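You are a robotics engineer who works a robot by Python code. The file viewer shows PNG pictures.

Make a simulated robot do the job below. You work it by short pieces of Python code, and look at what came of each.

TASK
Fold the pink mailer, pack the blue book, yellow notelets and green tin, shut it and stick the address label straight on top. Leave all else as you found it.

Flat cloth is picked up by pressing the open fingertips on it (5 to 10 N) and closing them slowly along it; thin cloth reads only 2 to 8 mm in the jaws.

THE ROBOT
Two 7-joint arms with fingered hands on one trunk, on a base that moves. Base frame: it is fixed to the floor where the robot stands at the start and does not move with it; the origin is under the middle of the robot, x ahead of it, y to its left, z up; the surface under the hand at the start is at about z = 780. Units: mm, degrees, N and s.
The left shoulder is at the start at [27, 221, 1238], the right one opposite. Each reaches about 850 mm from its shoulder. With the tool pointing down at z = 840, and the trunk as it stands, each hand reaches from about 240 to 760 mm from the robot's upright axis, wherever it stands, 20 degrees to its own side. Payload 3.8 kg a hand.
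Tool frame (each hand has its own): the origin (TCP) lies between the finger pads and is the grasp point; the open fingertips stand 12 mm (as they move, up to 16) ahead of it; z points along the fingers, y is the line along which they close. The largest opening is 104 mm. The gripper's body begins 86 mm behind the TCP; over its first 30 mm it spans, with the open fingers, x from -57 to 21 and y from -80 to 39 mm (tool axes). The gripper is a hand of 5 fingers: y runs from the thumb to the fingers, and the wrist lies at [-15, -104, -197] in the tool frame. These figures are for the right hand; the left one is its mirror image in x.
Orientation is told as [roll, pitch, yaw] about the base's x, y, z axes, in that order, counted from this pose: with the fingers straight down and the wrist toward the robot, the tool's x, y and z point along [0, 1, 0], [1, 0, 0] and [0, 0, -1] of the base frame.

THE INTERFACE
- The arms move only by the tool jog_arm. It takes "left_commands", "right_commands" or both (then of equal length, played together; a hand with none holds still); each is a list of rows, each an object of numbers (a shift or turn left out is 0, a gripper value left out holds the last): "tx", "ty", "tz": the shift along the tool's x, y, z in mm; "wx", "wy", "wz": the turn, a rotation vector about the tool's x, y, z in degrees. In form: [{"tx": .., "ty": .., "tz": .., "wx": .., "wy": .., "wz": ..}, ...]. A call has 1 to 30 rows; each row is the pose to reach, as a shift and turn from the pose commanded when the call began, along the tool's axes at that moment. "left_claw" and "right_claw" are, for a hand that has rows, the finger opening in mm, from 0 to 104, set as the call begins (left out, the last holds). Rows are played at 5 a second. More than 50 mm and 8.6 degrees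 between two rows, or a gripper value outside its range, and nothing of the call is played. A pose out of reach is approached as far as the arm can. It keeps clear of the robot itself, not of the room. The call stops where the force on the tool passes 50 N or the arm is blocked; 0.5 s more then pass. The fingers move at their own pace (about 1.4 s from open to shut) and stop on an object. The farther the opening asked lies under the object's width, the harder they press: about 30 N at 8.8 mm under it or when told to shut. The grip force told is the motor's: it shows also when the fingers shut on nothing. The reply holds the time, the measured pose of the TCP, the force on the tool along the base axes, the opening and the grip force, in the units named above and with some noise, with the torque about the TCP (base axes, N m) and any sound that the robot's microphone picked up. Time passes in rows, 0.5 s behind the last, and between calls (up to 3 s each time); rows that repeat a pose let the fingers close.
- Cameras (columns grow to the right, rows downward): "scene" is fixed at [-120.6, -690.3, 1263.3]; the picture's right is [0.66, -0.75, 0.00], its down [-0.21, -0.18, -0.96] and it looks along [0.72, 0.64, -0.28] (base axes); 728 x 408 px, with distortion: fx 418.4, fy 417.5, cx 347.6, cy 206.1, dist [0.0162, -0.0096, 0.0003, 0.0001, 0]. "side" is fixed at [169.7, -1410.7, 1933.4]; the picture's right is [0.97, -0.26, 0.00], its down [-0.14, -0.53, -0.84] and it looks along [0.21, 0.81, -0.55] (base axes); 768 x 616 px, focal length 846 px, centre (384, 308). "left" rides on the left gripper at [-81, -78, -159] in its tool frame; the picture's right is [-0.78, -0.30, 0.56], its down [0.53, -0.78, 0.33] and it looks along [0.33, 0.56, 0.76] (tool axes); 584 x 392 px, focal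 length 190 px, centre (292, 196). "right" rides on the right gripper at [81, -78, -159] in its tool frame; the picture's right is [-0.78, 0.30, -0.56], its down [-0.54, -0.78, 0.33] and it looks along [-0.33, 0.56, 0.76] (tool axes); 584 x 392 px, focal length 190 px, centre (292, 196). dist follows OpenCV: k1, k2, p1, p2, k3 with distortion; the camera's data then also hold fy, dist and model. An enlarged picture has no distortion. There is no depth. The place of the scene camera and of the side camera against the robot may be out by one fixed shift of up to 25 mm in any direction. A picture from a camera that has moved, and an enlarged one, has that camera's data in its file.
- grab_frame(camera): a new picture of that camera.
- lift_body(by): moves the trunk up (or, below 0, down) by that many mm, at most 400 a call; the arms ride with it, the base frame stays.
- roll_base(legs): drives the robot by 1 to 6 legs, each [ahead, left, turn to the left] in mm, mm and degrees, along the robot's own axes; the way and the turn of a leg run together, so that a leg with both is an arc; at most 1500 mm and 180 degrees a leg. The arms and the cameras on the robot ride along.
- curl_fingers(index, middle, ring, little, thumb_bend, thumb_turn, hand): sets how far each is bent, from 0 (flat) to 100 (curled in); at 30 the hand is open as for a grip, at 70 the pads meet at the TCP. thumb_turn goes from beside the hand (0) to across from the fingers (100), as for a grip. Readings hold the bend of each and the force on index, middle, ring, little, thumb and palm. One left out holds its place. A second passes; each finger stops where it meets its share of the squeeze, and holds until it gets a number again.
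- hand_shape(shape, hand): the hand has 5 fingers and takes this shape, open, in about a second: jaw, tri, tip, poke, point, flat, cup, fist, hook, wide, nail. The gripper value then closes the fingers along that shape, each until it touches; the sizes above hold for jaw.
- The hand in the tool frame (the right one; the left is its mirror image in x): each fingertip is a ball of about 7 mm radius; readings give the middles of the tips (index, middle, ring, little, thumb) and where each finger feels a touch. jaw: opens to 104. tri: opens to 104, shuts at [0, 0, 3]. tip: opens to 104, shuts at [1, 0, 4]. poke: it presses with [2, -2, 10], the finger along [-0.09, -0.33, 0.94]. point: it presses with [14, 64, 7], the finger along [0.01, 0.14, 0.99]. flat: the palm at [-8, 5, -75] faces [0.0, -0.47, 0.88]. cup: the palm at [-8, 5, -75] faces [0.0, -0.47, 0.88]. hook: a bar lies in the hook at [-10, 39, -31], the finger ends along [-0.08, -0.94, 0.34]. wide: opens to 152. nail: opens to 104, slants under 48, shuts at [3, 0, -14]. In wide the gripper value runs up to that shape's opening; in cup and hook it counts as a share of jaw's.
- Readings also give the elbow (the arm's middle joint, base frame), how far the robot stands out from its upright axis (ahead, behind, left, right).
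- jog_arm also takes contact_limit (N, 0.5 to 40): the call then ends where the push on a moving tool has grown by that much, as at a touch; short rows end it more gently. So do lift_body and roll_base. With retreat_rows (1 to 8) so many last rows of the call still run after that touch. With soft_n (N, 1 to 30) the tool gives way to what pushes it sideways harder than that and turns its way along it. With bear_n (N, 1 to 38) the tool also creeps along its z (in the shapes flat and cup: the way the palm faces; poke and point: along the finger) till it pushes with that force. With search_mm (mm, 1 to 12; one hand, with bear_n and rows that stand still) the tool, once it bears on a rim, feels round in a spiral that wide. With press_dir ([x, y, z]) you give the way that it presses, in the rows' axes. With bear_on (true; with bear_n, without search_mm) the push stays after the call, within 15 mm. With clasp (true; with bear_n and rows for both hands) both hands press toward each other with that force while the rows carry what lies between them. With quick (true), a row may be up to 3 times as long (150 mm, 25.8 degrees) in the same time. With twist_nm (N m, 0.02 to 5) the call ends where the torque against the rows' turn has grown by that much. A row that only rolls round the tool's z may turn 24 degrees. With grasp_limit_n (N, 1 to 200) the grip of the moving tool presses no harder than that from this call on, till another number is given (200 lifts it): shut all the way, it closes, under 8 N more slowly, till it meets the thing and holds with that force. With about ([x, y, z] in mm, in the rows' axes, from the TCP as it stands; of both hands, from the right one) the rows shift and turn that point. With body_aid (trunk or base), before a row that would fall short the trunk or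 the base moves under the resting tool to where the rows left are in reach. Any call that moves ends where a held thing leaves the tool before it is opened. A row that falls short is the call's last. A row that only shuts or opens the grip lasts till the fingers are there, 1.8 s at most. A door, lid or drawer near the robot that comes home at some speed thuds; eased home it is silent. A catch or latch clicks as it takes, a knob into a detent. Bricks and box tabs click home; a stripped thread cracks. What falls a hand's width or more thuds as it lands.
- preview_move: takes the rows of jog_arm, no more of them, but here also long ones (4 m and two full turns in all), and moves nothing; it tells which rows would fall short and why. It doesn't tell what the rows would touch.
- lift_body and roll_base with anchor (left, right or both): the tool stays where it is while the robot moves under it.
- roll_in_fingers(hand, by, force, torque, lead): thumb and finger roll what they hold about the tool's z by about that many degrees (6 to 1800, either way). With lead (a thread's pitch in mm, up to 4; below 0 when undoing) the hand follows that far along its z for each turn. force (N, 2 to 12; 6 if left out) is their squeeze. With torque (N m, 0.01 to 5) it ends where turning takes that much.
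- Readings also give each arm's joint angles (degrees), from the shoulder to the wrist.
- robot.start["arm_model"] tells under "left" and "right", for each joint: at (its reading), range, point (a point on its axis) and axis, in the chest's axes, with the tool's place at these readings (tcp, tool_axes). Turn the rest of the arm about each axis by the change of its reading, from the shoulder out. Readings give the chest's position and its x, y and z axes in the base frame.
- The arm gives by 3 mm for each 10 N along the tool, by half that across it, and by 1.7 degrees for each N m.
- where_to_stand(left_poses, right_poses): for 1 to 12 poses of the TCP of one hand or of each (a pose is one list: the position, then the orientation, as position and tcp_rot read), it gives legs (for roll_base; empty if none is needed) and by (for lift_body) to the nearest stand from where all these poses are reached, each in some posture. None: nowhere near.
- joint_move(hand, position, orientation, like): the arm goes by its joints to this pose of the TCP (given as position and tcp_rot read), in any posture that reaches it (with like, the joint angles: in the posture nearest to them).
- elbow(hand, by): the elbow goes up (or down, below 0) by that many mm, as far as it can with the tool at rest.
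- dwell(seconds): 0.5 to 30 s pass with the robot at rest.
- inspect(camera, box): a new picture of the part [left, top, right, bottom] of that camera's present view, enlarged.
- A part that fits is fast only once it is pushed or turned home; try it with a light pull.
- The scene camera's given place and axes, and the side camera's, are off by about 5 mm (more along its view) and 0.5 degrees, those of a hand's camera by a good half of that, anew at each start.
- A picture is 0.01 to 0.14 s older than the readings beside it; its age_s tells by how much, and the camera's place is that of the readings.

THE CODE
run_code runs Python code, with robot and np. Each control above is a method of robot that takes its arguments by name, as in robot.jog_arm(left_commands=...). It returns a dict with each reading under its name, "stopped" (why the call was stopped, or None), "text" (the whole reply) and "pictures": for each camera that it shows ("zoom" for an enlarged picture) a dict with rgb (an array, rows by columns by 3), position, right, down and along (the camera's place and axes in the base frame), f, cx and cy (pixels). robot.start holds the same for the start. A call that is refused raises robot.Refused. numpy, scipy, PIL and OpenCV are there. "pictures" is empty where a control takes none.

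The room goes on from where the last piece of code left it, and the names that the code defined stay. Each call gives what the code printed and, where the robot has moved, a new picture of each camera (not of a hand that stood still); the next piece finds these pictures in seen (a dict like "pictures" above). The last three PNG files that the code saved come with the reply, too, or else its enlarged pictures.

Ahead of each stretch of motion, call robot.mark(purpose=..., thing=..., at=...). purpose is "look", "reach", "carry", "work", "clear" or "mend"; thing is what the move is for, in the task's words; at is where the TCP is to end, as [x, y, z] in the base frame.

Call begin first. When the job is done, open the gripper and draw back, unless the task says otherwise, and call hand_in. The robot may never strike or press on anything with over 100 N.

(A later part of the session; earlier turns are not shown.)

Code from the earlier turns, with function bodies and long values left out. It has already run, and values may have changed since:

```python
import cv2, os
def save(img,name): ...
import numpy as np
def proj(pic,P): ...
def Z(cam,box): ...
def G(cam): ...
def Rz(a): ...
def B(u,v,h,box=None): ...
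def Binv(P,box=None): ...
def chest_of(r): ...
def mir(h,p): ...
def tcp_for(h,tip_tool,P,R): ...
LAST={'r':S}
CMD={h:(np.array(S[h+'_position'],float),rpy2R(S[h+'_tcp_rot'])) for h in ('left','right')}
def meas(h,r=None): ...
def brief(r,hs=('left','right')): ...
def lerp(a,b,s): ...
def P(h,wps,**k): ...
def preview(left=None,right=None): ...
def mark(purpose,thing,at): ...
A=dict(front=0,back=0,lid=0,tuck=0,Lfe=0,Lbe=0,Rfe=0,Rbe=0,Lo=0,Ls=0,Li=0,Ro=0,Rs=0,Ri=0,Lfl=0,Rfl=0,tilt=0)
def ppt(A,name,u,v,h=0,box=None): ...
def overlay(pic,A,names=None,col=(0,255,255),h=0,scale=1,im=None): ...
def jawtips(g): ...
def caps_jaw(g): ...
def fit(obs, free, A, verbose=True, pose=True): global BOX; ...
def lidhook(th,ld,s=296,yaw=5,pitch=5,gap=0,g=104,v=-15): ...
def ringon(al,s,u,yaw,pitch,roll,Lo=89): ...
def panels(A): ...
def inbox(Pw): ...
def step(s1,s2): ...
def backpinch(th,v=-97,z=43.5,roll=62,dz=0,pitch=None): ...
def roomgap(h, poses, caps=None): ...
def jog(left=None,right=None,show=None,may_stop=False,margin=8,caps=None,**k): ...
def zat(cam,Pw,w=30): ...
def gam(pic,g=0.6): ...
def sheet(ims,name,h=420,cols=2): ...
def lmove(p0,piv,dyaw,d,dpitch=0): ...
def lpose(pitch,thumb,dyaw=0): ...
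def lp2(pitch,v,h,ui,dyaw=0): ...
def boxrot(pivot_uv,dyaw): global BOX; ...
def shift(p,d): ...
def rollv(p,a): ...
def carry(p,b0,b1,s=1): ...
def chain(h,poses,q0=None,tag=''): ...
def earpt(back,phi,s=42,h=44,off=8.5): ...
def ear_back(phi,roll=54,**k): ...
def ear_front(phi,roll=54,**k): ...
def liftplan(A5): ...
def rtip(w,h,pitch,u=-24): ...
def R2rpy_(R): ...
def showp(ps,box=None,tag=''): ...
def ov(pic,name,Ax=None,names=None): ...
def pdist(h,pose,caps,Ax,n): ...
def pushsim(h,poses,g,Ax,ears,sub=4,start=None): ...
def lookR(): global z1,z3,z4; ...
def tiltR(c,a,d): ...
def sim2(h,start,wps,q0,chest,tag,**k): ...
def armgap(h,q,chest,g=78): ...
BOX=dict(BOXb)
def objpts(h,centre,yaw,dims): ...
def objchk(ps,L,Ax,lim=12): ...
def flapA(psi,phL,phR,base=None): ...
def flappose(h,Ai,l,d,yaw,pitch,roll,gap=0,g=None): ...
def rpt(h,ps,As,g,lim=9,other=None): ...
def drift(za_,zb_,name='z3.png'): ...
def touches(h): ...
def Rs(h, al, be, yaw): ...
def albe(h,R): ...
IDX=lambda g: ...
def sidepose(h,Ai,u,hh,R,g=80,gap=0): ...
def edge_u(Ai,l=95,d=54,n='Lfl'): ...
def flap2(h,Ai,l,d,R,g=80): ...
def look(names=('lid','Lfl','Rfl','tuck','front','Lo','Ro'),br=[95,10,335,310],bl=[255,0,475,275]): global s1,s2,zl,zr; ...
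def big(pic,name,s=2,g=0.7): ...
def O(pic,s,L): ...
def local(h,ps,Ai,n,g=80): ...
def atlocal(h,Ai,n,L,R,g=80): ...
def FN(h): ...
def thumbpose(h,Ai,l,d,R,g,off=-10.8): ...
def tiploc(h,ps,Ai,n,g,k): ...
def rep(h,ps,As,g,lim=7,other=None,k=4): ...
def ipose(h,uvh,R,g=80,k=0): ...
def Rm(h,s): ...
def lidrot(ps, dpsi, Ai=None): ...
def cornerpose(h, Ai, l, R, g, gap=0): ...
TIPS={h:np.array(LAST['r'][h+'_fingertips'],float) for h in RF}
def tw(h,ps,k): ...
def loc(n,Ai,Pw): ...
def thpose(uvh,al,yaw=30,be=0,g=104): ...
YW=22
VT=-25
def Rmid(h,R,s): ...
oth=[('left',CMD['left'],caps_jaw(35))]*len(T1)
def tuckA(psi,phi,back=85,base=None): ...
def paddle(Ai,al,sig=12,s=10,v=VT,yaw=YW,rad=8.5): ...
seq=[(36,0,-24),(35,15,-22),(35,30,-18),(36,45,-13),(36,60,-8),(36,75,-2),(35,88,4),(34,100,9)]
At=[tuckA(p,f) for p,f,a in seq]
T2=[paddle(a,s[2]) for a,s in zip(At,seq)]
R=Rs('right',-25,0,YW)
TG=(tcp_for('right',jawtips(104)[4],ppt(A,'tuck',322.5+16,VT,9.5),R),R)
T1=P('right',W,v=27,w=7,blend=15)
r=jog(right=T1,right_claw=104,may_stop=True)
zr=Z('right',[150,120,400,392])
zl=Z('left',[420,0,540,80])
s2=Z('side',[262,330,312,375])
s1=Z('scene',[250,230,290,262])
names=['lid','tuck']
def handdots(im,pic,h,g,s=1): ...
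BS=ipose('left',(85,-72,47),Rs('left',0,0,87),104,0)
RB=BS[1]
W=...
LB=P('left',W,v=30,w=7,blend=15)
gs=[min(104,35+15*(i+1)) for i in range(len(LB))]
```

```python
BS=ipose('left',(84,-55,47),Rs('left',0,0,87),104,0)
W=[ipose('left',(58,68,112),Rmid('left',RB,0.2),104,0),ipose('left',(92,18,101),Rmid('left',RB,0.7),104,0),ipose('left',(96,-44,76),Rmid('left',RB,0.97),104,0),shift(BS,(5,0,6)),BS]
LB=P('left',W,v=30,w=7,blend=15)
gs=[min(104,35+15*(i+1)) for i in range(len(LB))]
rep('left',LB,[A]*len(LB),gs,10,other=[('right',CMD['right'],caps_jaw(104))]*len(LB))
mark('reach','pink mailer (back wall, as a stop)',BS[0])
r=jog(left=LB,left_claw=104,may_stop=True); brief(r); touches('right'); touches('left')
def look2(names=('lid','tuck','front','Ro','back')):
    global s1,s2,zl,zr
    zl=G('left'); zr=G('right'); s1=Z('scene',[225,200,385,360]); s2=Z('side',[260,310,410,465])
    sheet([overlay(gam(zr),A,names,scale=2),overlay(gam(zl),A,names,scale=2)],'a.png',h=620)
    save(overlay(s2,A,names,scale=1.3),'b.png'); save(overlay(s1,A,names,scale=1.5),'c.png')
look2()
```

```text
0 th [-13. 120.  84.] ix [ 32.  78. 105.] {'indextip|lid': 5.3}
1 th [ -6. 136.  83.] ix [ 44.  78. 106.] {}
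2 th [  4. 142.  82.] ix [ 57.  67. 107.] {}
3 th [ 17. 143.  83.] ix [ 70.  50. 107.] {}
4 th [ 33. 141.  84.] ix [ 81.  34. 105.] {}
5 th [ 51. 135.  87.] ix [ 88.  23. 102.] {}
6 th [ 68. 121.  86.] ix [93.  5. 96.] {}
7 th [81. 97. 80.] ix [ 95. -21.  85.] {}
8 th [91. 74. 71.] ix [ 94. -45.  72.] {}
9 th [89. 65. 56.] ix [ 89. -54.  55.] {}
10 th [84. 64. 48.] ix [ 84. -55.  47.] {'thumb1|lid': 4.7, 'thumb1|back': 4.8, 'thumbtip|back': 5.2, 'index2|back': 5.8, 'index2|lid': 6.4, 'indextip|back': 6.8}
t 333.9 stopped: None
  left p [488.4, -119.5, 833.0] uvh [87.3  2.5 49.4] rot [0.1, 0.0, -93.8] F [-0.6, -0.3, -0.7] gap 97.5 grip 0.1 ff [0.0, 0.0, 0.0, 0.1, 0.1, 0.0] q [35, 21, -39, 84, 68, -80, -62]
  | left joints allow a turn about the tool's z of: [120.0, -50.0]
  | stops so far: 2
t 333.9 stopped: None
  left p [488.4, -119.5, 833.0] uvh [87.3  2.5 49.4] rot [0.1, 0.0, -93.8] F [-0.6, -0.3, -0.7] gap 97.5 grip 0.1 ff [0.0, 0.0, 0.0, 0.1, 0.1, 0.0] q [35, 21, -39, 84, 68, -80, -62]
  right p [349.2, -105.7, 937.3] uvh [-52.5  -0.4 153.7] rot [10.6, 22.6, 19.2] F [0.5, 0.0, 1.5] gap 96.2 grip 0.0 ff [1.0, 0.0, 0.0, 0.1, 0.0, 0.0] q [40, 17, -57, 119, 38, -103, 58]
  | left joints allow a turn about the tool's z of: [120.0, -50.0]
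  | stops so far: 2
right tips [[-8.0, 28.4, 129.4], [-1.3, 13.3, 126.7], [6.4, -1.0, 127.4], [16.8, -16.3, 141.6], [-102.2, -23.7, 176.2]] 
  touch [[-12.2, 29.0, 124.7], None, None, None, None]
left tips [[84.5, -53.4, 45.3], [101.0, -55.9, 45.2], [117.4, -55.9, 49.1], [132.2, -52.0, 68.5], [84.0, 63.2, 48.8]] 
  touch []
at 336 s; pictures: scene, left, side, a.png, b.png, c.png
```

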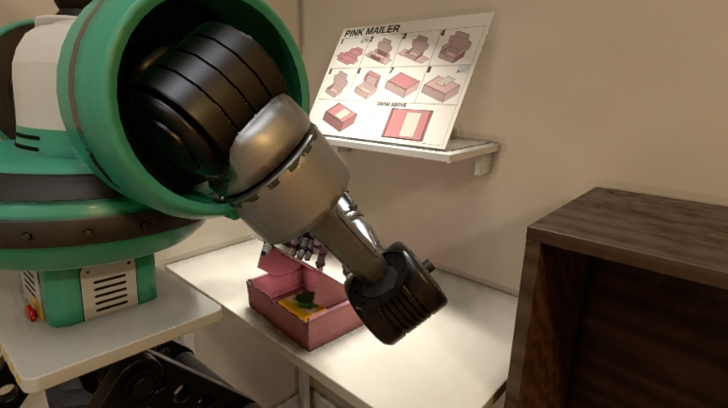

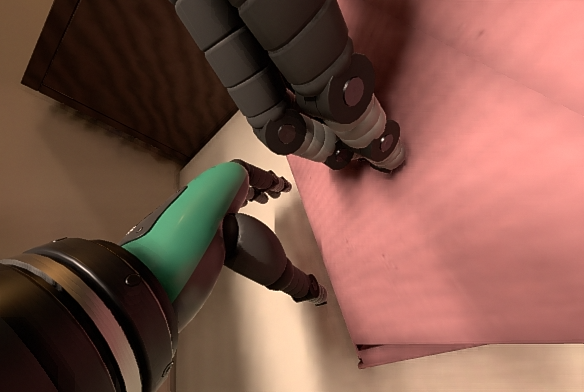

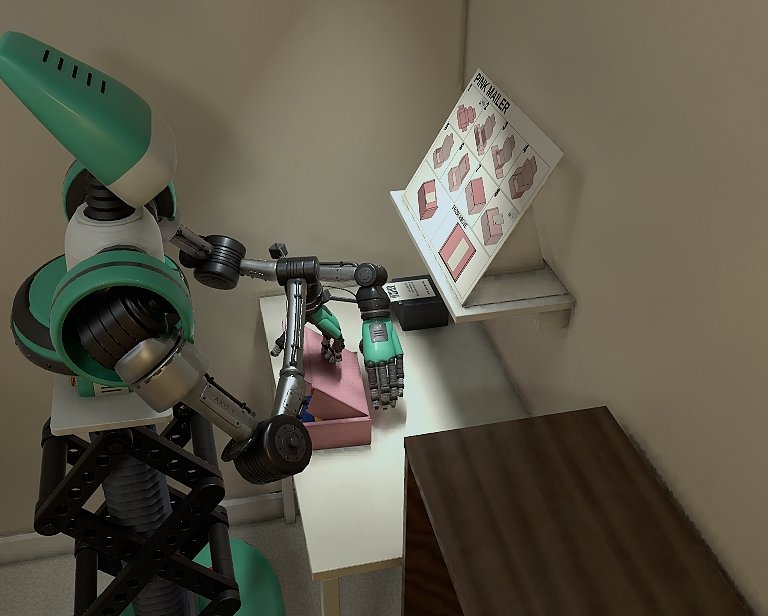

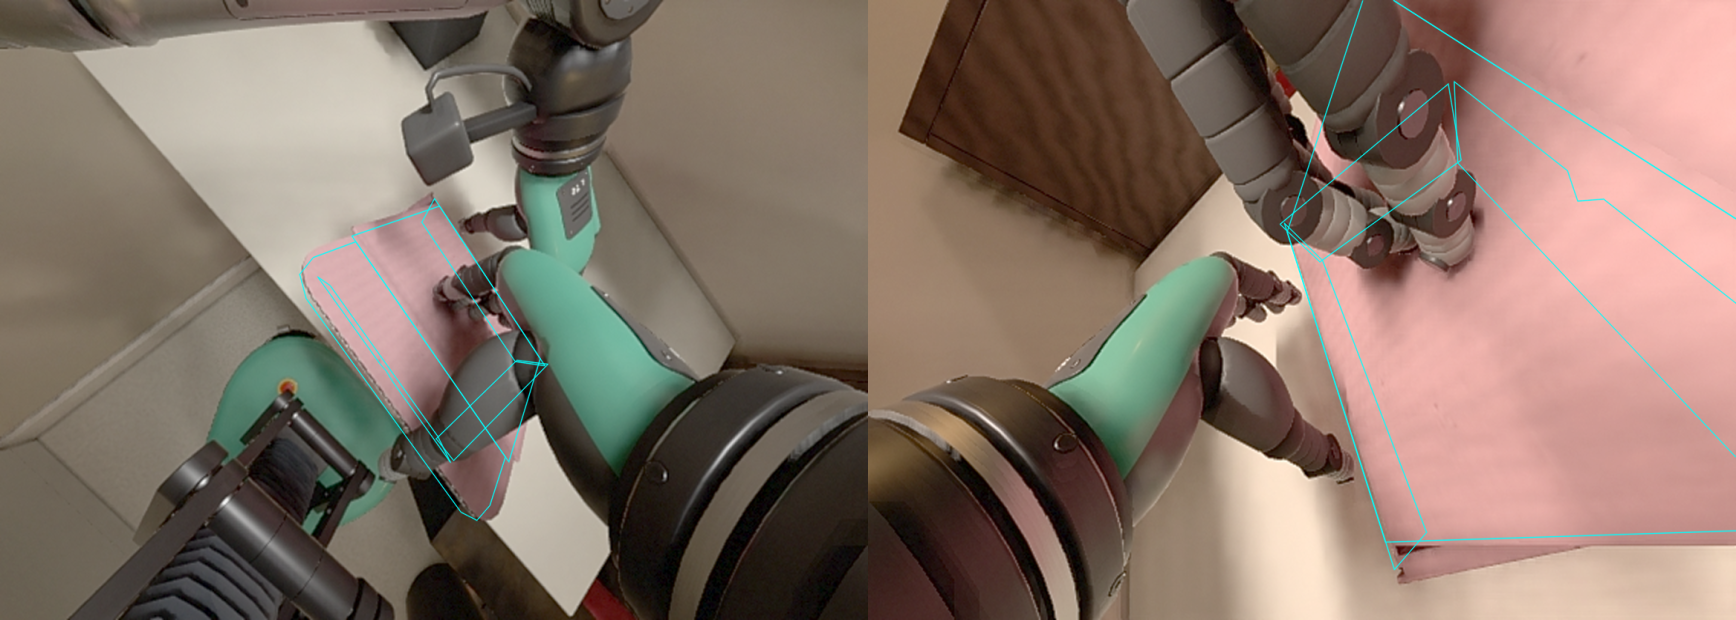

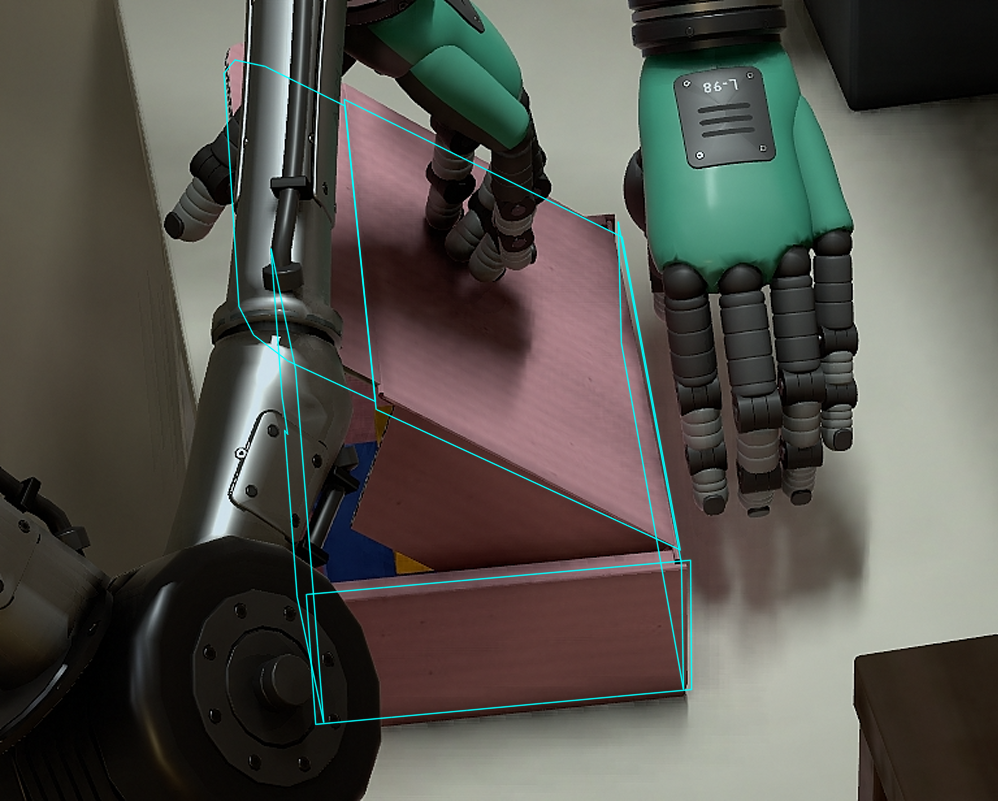

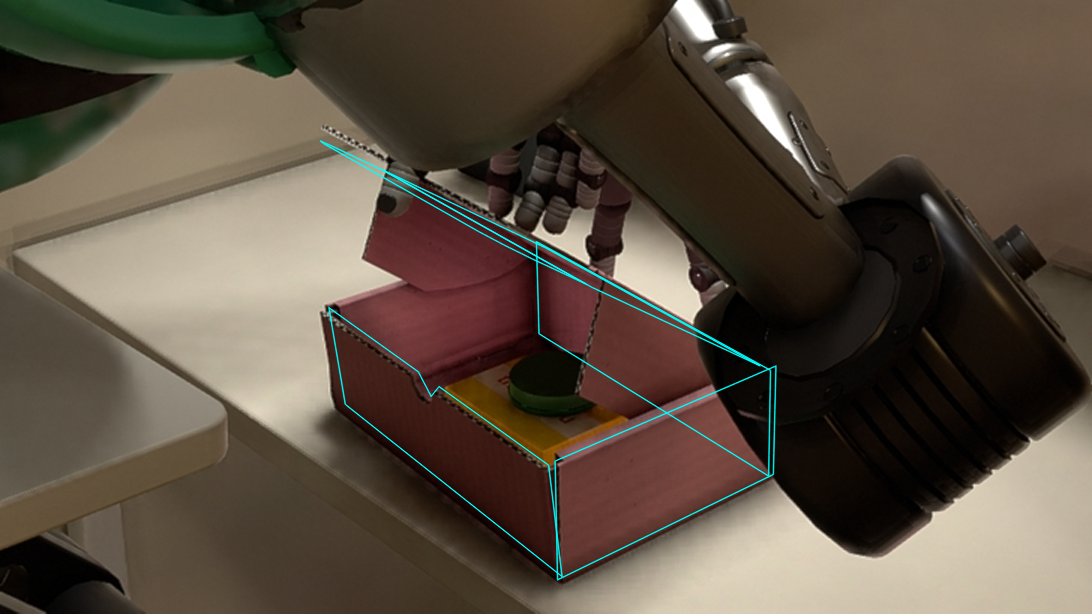

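```python
A.update(tuckA(37.3,0,90.3))
TIPS['right']=np.array(LAST['r']['right_fingertips'],float); print(TIPS['right'])
FCAP=[c for c in caps_jaw(104) if not c[0].startswith('thumb')]
def paddle(Ai,al,sig=15,s=12,v=VT,yaw=YW,rad=8.5,over=0):
    nu=np.radians(sig-al); E=Binv(ppt(Ai,'tuck',322.5,v,-1.5)); H=Binv(ppt(Ai,'lid',131.7,v,-1.5)); e=(H-E)/np.linalg.norm(H-E)
    c=E+over*e+s*np.array([-np.sin(nu),0,-np.cos(nu)])+rad*np.array([-np.cos(nu),0,np.sin(nu)])
    return thpose(c,al,yaw)
def paddle_auto(Ai,gap,**k):
    for al in np.arange(-30,35,0.25):
        ps=paddle(Ai,al,**k)
        if tiploc('right',ps,Ai,'lid',104,0)[2]<-3 and pdist('right',ps,FCAP,Ai,'lid')[0]>=gap: return ps,al
seq=[(37.3,0,90.3,0,0),(36.6,3,86,1,1),(36.3,9,84.5,3,2),(36.3,18,84.5,5,3),(36.5,30,84.5,6,3),(37,45,84.5,6,3),(37,60,84.5,5,3),(37,75,84.5,5,3),(36.5,88,84.5,4,2),(36,99,84.5,4,1)]
At=[tuckA(p,f,b) for p,f,b,o,g in seq]
o_=[paddle_auto(a,s[4]-0.5,over=s[3]) for a,s in zip(At,seq)]; T2=[x[0] for x in o_]; print([float(x[1]) for x in o_])
print('now',Binv(tw('right',CMD['right'],4)).round(1))
rep('right',T2,At,104,8,other=[('left',CMD['left'],caps_jaw(104))]*len(T2))
ch=chest_of(LAST['r']); chain('right',T2); print(roomgap('right',T2))
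```

```text
[[  5.8  57.9   3.3]
 [-10.9  58.4   3. ]
 [-26.7  58.8  -0.9]
 [-42.1  55.7 -18.1]
 [  0.7 -59.3   0.5]]
[-26.0, -23.0, -18.75, -13.25, -7.0, 0.0, 6.25, 10.5, 11.75, 11.0]
now [-103.5  -24.   175.6]
0 th [-97. -25. 173.] ix [ -2.  29. 126.] {'indextip|lid': -0.1, 'middletip|lid': 1.0, 'thumb1|tuck': 2.2, 'thumbtip|tuck': 5.3, 'ringtip|lid': 6.6}
1 th [-95. -25. 168.] ix [  3.  28. 125.] {'indextip|lid': 0.9, 'thumb1|tuck': 1.6, 'middletip|lid': 2.2, 'thumbtip|tuck': 4.6}
2 th [-95. -25. 159.] ix [  6.  27. 124.] {'thumb1|tuck': 0.3, 'indextip|lid': 1.8, 'middletip|lid': 3.5, 'thumbtip|tuck': 3.6}
3 th [-96. -25. 149.] ix [  9.  26. 123.] {'thumb1|tuck': -0.8, 'indextip|lid': 2.6, 'thumbtip|tuck': 3.1, 'middletip|lid': 4.9}
4 th [-96. -25. 136.] ix [ 11.  25. 122.] {'thumb1|tuck': -1.5, 'indextip|lid': 2.7, 'thumbtip|tuck': 3.2, 'middletip|lid': 5.6}
5 th [-94. -25. 122.] ix [ 14.  25. 121.] {'thumb1|tuck': -1.9, 'indextip|lid': 2.8, 'thumbtip|tuck': 3.7, 'middletip|lid': 6.4}
6 th [-90. -25. 107.] ix [ 18.  25. 118.] {'thumb1|tuck': -1.7, 'indextip|lid': 2.7, 'thumbtip|tuck': 4.2, 'middletip|lid': 6.8, 'index2|lid': 7.2, 'littletip|OTHER palm': 29.6}
7 th [-81. -25.  94.] ix [ 25.  26. 113.] {'thumb1|tuck': -2.3, 'indextip|lid': 2.8, 'thumbtip|tuck': 4.5, 'index2|lid': 6.5, 'middletip|lid': 7.3, 'littletip|OTHER palm': 23.7}
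8 th [-73. -25.  84.] ix [ 32.  26. 105.] {'thumb1|tuck': -2.3, 'indextip|lid': 1.6, 'thumbtip|tuck': 4.9, 'index2|lid': 5.2, 'middletip|lid': 6.2, 'littletip|OTHER palm': 16.7}
9 th [-65. -25.  77.] ix [41. 26. 97.] {'thumb1|tuck': -3.6, 'indextip|lid': 0.8, 'index2|lid': 4.7, 'thumbtip|tuck': 5.0, 'middletip|lid': 5.3, 'littletip|OTHER palm': 9.4}
 10 elbow [ 230. -477. 1012.] [ 248. -443. 1016.] q [ 40.  24. -81. 121.  -6. -88.  68.] margin [105.  39.  65.  18. 125.  13. 104.] err 0.0 maxstep 9.0
{'cab': (123.6, 'elbow', 1), 'shelf': (173.7, 'wrist', 0), 'wallL': (404.8, 'cam', 7), 'wallB': (323.7, 'ringtip', 9), 'disp': (245.3, 'indextip', 9), 'table': (164.8, 'palm', 9)}
at 336 s; pictures: none, as the robot has not moved
```

```python
mark('work','pink mailer (tuck flap)',T2[-1][0])
r=jog(right=T2[:5],may_stop=True); brief(r); touches('right'); touches('left')
A.update(At[4]); look2()
```

```text
t 338.8 stopped: None
  right p [358.7, -109.1, 918.0] uvh [-42.7  -2.6 134.4] rot [2.6, 6.7, 15.6] F [-3.0, -0.2, 3.6] gap 92.5 grip 0.1 ff [0.0, 0.0, 0.0, 0.0, 4.8, 0.0] q [40, 21, -69, 125, 18, -98, 63]
  | right joints allow a turn about the tool's z of: [90.0, -240.0]
  | stops so far: 2
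t 338.8 stopped: None
  left p [489.1, -117.9, 834.8] uvh [87.8  4.1 51.2] rot [0.2, 0.0, -93.5] F [1.9, 1.4, 0.5] gap 98.2 grip 0.0 ff [2.1, 0.0, 0.1, 0.0, 0.4, 0.1] q [35, 21, -39, 84, 68, -80, -62]
  right p [358.7, -109.1, 918.0] uvh [-42.7  -2.6 134.4] rot [2.6, 6.7, 15.6] F [-3.0, -0.2, 3.6] gap 92.5 grip 0.1 ff [0.0, 0.0, 0.0, 0.0, 4.8, 0.0] q [40, 21, -69, 125, 18, -98, 63]
  | right joints allow a turn about the tool's z of: [90.0, -240.0]
  | stops so far: 2
right tips [[9.2, 25.2, 124.6], [15.2, 9.6, 123.1], [21.4, -5.0, 127.2], [26.5, -20.4, 144.0], [-96.4, -21.8, 140.8]] 
  touch [None, None, None, None, [-85.1, -21.5, 162.5]]
left tips [[86.2, -54.0, 47.9], [101.8, -54.1, 47.0], [118.2, -54.1, 51.0], [133.0, -50.1, 70.3], [84.2, 64.8, 50.6]] 
  touch [[78.1, -48.3, 61.4], None, None, None, [76.2, 60.7, 60.5]]
at 341 s; pictures: scene, right, left, side, a.png, b.png, c.png
```

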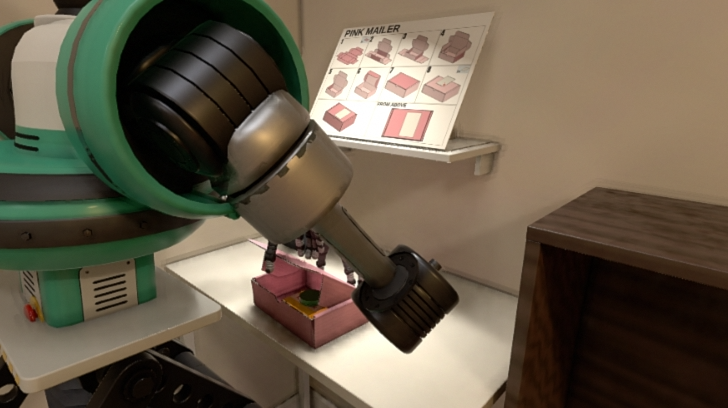

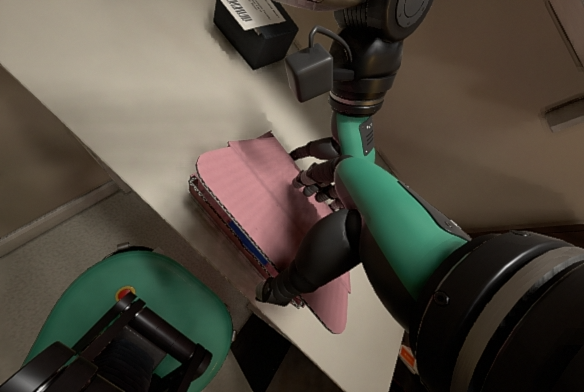

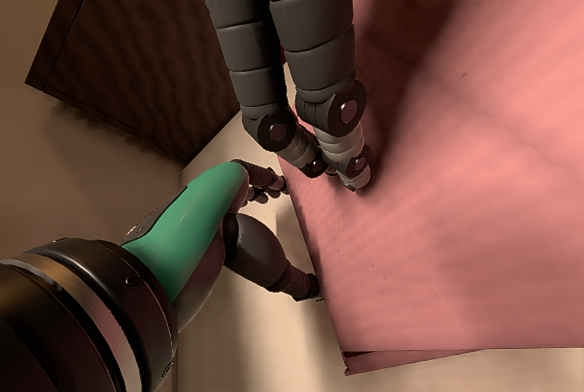

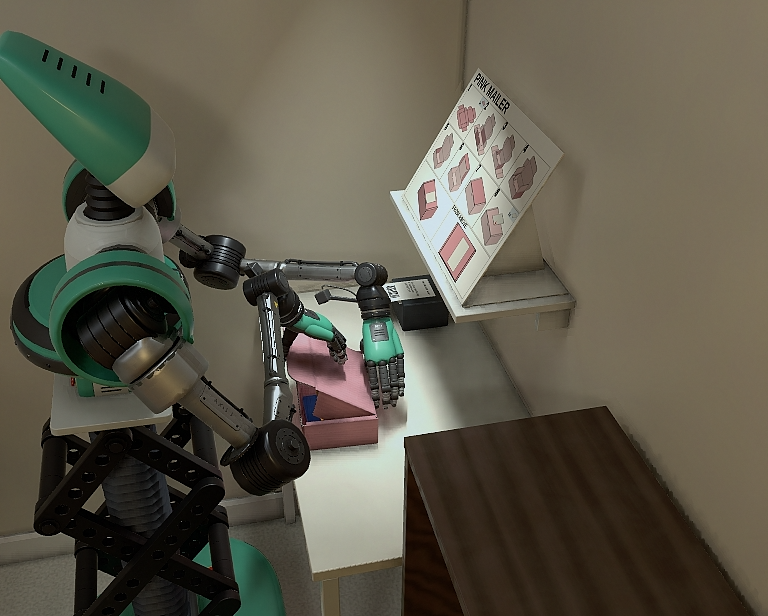

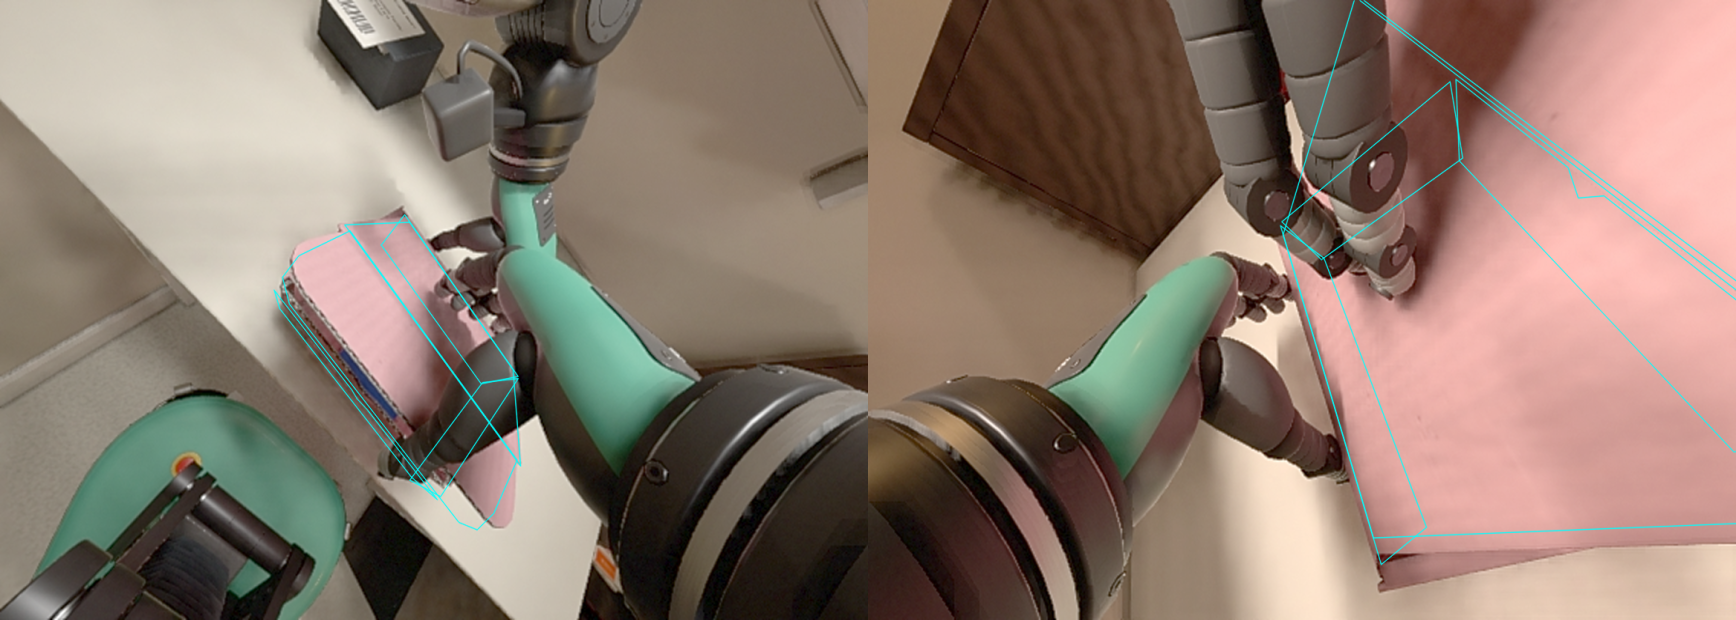

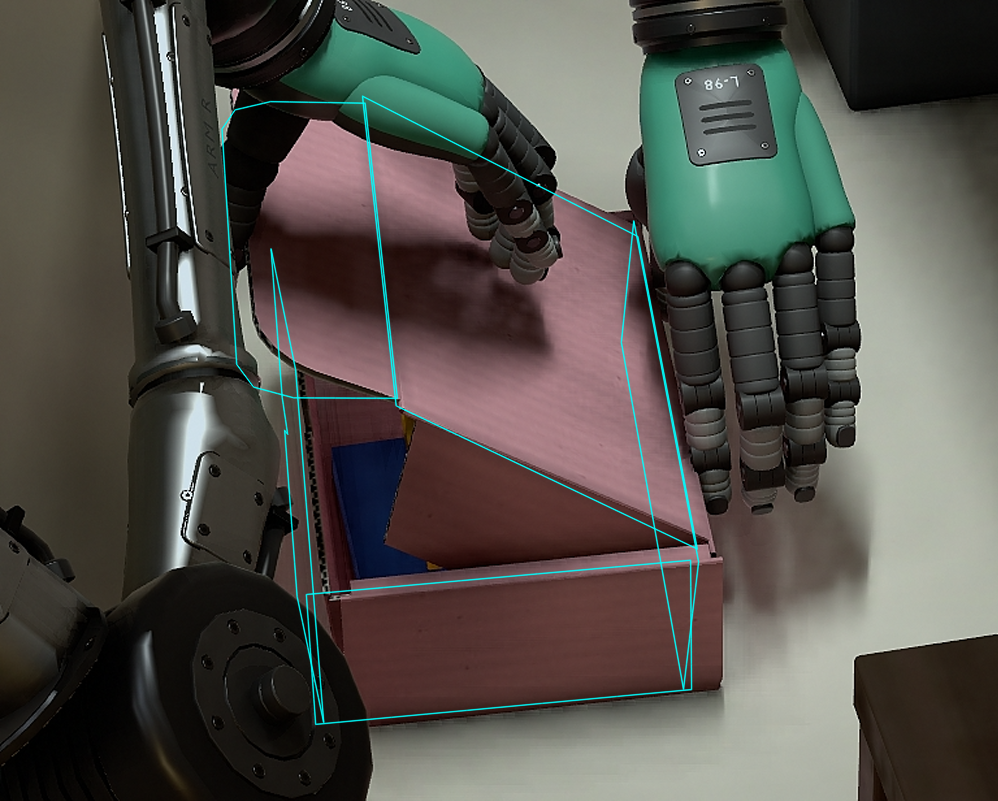

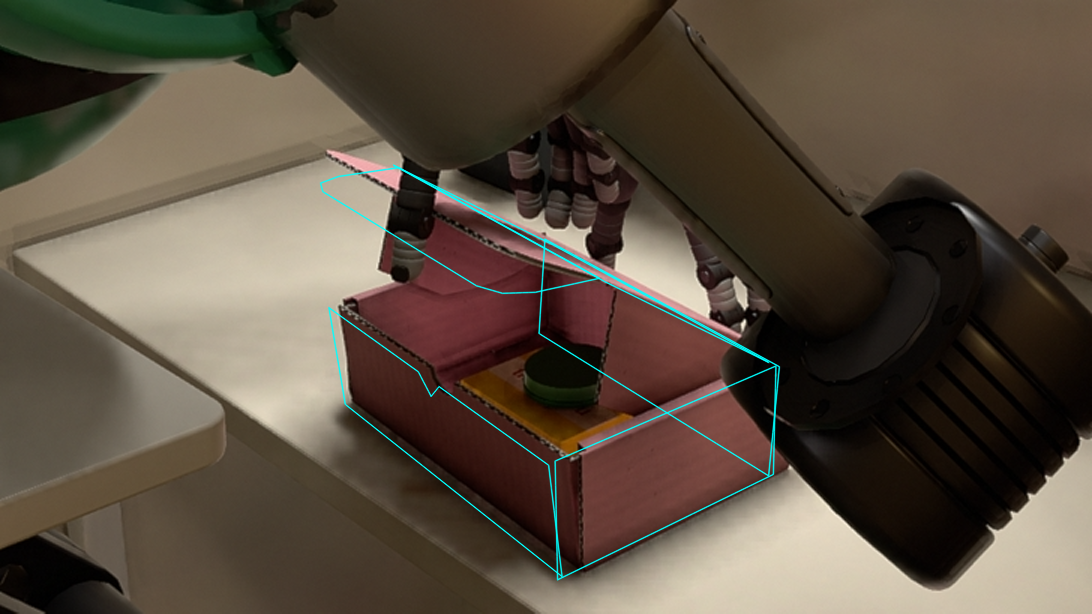

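```python
zr=Z('right',[170,115,400,345]); big(zr,'a.png')
obs=O(s2,1.3,[(720,688,'Ro',70.5,-107.3,-3),(722,557,'Ro',70.5,-171.5,-3),(327,596,'front',-132.3,-105.3,-1.5),(397,402,'lid',266,-96.5,-3),(385,541,'Rfl',241,-150.5,-1.5),(637,211,'Lo',70.5,171.5,-3),(707,541,'lid',131.7,-96.5,-1.5)])
obs+=O(s1,1.5,[(339,304,'front',-132.3,105.3,-1.5),(353,400,'front',-69,105.3,-3),(583,567,'Ro',-70.5,-107.3,-3)])
Bo=dict(BOX)
fit(obs,['lid','back'],A); print('psi',180-A['lid']-A['back'])
touches('right'); touches('left')
E=Binv(meas('right')[0]+meas('right')[1]@np.array(LAST['r']['right_touch'][4])); Cc=Binv(ppt(A,'lid',266,E[1],-1.5)); d=E-Cc
A['tuck']=180-A['lid']-A['back']-np.degrees(np.arctan2(d[2],-d[0])); print(A['tuck'],np.linalg.norm(d), LAST['r']['right_touch'][4],LAST['r']['right_fingertips'][4])
save(overlay(gam(zr),A,['lid','tuck','front','Lo'],scale=2),'a.png')
```

```text
c [ 411.3 -111.5] yaw -5.71 {'lid': np.float64(52.9), 'back': np.float64(92.3)} err [1.1 0.3 0.8 2.4 1.8 2.9 0.4 0.3 1.1 2.7]
psi 34.76163830735713
right tips [[-0.1, 24.0, 124.6], [5.6, 8.2, 123.1], [11.5, -6.5, 127.2], [16.3, -22.0, 144.0], [-106.6, -21.0, 140.8]] 
  touch [None, None, None, None, [-95.3, -20.9, 162.5]]
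left tips [[75.3, -56.7, 47.9], [91.0, -57.2, 47.0], [107.4, -57.4, 51.0], [122.2, -53.8, 70.3], [75.6, 62.1, 50.6]] 
  touch [[67.4, -50.9, 61.4], None, None, None, [67.6, 58.1, 60.5]]
9.067815071044677 57.09007197442497 [-0.3, -49.4, -22.5] [2.7, -57.3, 0.4]
at 343 s; pictures: a.png
```

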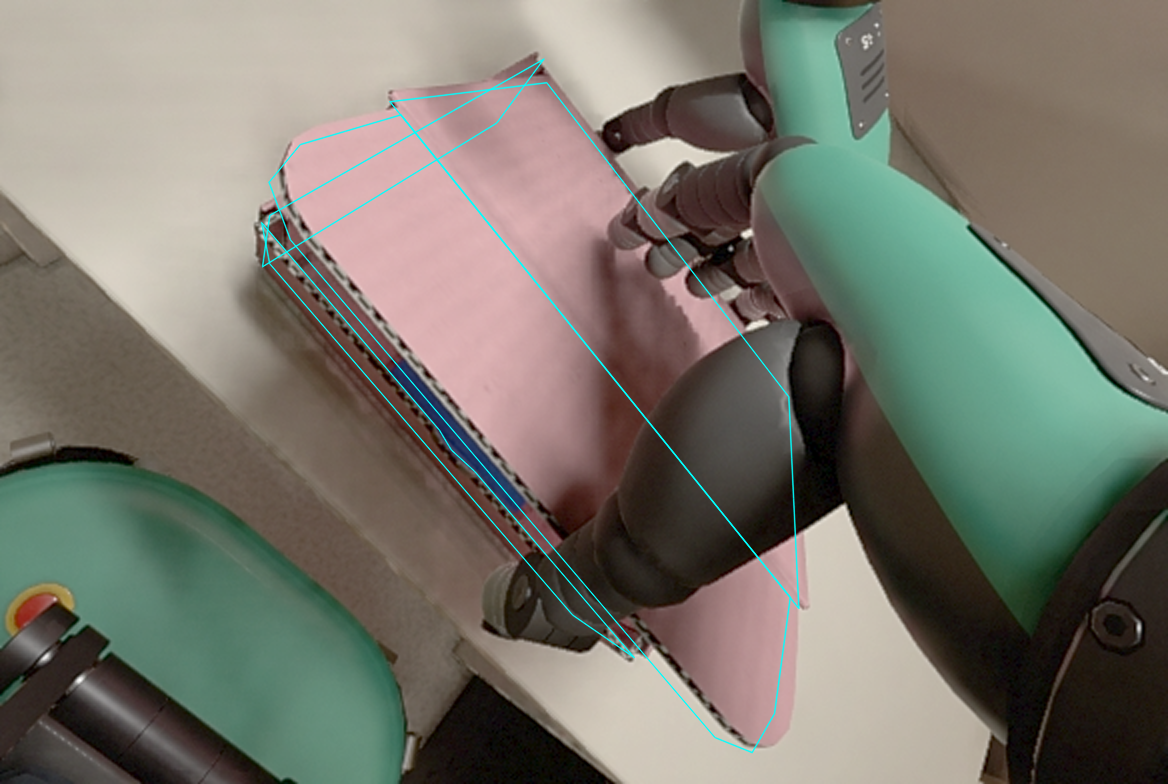

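```python
PC=np.array([-0.3,-49.4,-22.5])
ov=Binv(CMD['right'][0]+CMD['right'][1]@PC)-E; print(ov.round(1))
def linkA(u,hh):
    H=Binv(ppt(A,'lid',131.7,0,-1.5)); dx,dz=H[0]-u,hh-H[2]; D=np.hypot(dx,dz)
    phi=np.degrees(np.arccos(np.clip((D*D-134.3**2-56.5**2)/(2*134.3*56.5),-1,1)))
    psi=np.degrees(np.arctan2(dz,dx)+np.arcsin(56.5*np.sin(np.radians(phi))/D)); return tuckA(psi,phi,A['back']),psi,phi
def edgepose(u,hh,ov,gap=1.0,yaw=None):
    a,psi,phi=linkA(u,hh)
    for al in np.arange(-15,35,0.25):
        R=Rs('right',al,0,yaw or YW2); ps=(B(u+ov[0],E[1]+ov[1],hh+ov[2])-R@PC,R)
        if tiploc('right',ps,a,'lid',104,0)[2]<-3 and pdist('right',(ps[0]-Rz(BOX['yaw'])@np.array(ov)*0.6,R),FCAP,a,'lid')[0]>=gap: break
    print('psi %.1f phi %.1f al %.1f'%(psi,phi,al)); return ps,a
YW2=YW+Bo['yaw']-BOX['yaw']
o_=[edgepose(-94.5,158,ov+[1.5,0,-0.5]),edgepose(-95,151,ov+[2,0,-0.5]),edgepose(-95,141,ov+[2,0,0]),edgepose(-92,128,ov+[1.5,0,1]),edgepose(-86,118,ov+[1,0,2]),edgepose(-76,111,ov+[1,0,2.5]),edgepose(-63,106,ov+[1,0,3])]
T3=[x[0] for x in o_]; At=[x[1] for x in o_]
rep('right',T3,At,104,8,other=[('left',CMD['left'],caps_jaw(104))]*len(T3))
```

```text
[ 1.9  0.2 -1.9]
psi 37.5 phi 22.1 al -5.0
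psi 38.3 phi 31.7 al -1.0
psi 38.5 phi 42.4 al 4.0
psi 38.8 phi 56.6 al 9.5
psi 39.5 phi 69.8 al 13.0
psi 41.2 phi 84.1 al 13.2
psi 43.1 phi 99.3 al 10.8
0 th [-103.  -24.  131.] ix [  5.  24. 121.] {'thumb1|tuck': -9.7, 'indextip|lid': 1.3, 'middletip|lid': 4.3, 'index2|lid': 7.5, 'littletip|OTHER palm': 28.2}
1 th [-102.  -24.  123.] ix [  7.  24. 120.] {'thumb1|tuck': -9.5, 'indextip|lid': 1.4, 'middletip|lid': 4.8, 'index2|lid': 6.8, 'littletip|OTHER palm': 27.7}
2 th [-99. -24. 113.] ix [ 10.  24. 120.] {'thumb1|tuck': -9.5, 'indextip|lid': 1.8, 'middletip|lid': 5.6, 'index2|lid': 6.4, 'littletip|OTHER palm': 27.7}
3 th [-94. -24. 100.] ix [ 13.  24. 117.] {'thumb1|tuck': -10.0, 'indextip|lid': 1.9, 'index2|lid': 5.6, 'middletip|lid': 6.3, 'littletip|OTHER palm': 26.0}
4 th [-87. -24.  91.] ix [ 19.  25. 114.] {'thumb1|tuck': -9.8, 'indextip|lid': 2.5, 'index2|lid': 5.4, 'middletip|lid': 7.2, 'littletip|OTHER palm': 21.4}
5 th [-77. -24.  84.] ix [ 29.  25. 108.] {'thumb1|tuck': -10.0, 'indextip|lid': 2.4, 'index2|lid': 5.0, 'middletip|lid': 7.3, 'littletip|OTHER palm': 11.1}
6 th [-65. -24.  80.] ix [42. 24. 99.] {'thumb1|tuck': -10.0, 'littletip|OTHER palm': -0.7, 'indextip|lid': 2.7, 'thumb0|tuck': 3.8, 'index2|lid': 5.4, 'middletip|lid': 7.5}
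at 343 s; pictures: none, as the robot has not moved
```

```python
r=jog(right=T3[:3],may_stop=True); brief(r); touches('right'); touches('left'); print(r.get('right_touch'),r['right_fingertips'][4])
A.update(At[2]); look2()
```

```text
t 346.3 stopped: None
  right p [360.9, -108.9, 906.9] uvh [-50.4  -2.4 123.3] rot [-1.4, -3.5, 15.4] F [-13.9, 1.9, 8.2] gap 90.7 grip 0.1 ff [0.1, 0.0, 0.0, 0.0, 15.9, 0.0] q [40, 22, -76, 126, 4, -96, 66]
  | right joints allow a turn about the tool's z of: [30.0, -250.0]
  | stops so far: 2
t 346.3 stopped: None
  left p [491.3, -119.2, 835.5] uvh [80.4  0.3 51.9] rot [0.4, -0.1, -93.3] F [9.7, -2.1, 0.5] gap 91.9 grip 0.1 ff [7.1, 0.1, 0.0, 0.0, 3.2, 0.0] q [35, 21, -38, 84, 68, -79, -62]
  right p [360.9, -108.9, 906.9] uvh [-50.4  -2.4 123.3] rot [-1.4, -3.5, 15.4] F [-13.9, 1.9, 8.2] gap 90.7 grip 0.1 ff [0.1, 0.0, 0.0, 0.0, 15.9, 0.0] q [40, 22, -76, 126, 4, -96, 66]
  | right joints allow a turn about the tool's z of: [30.0, -250.0]
  | stops so far: 2
right tips [[3.0, 24.3, 123.6], [8.9, 8.6, 123.3], [13.9, -6.2, 128.4], [15.4, -21.7, 145.8], [-106.7, -22.6, 119.2]] 
  touch [None, None, None, None, [-100.0, -18.9, 147.1]]
left tips [[78.8, -51.1, 47.0], [93.5, -58.2, 47.9], [109.9, -58.4, 51.9], [124.6, -54.6, 71.3], [78.8, 55.7, 50.4]] 
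  touch [[71.9, -48.2, 61.3], None, None, None, [72.5, 55.3, 57.0]]
[None, None, None, None, [1.9, -50.7, -27.0]] [1.5, -59.9, 0.4]
at 349 s; pictures: scene, right, side, a.png, b.png, c.png
```

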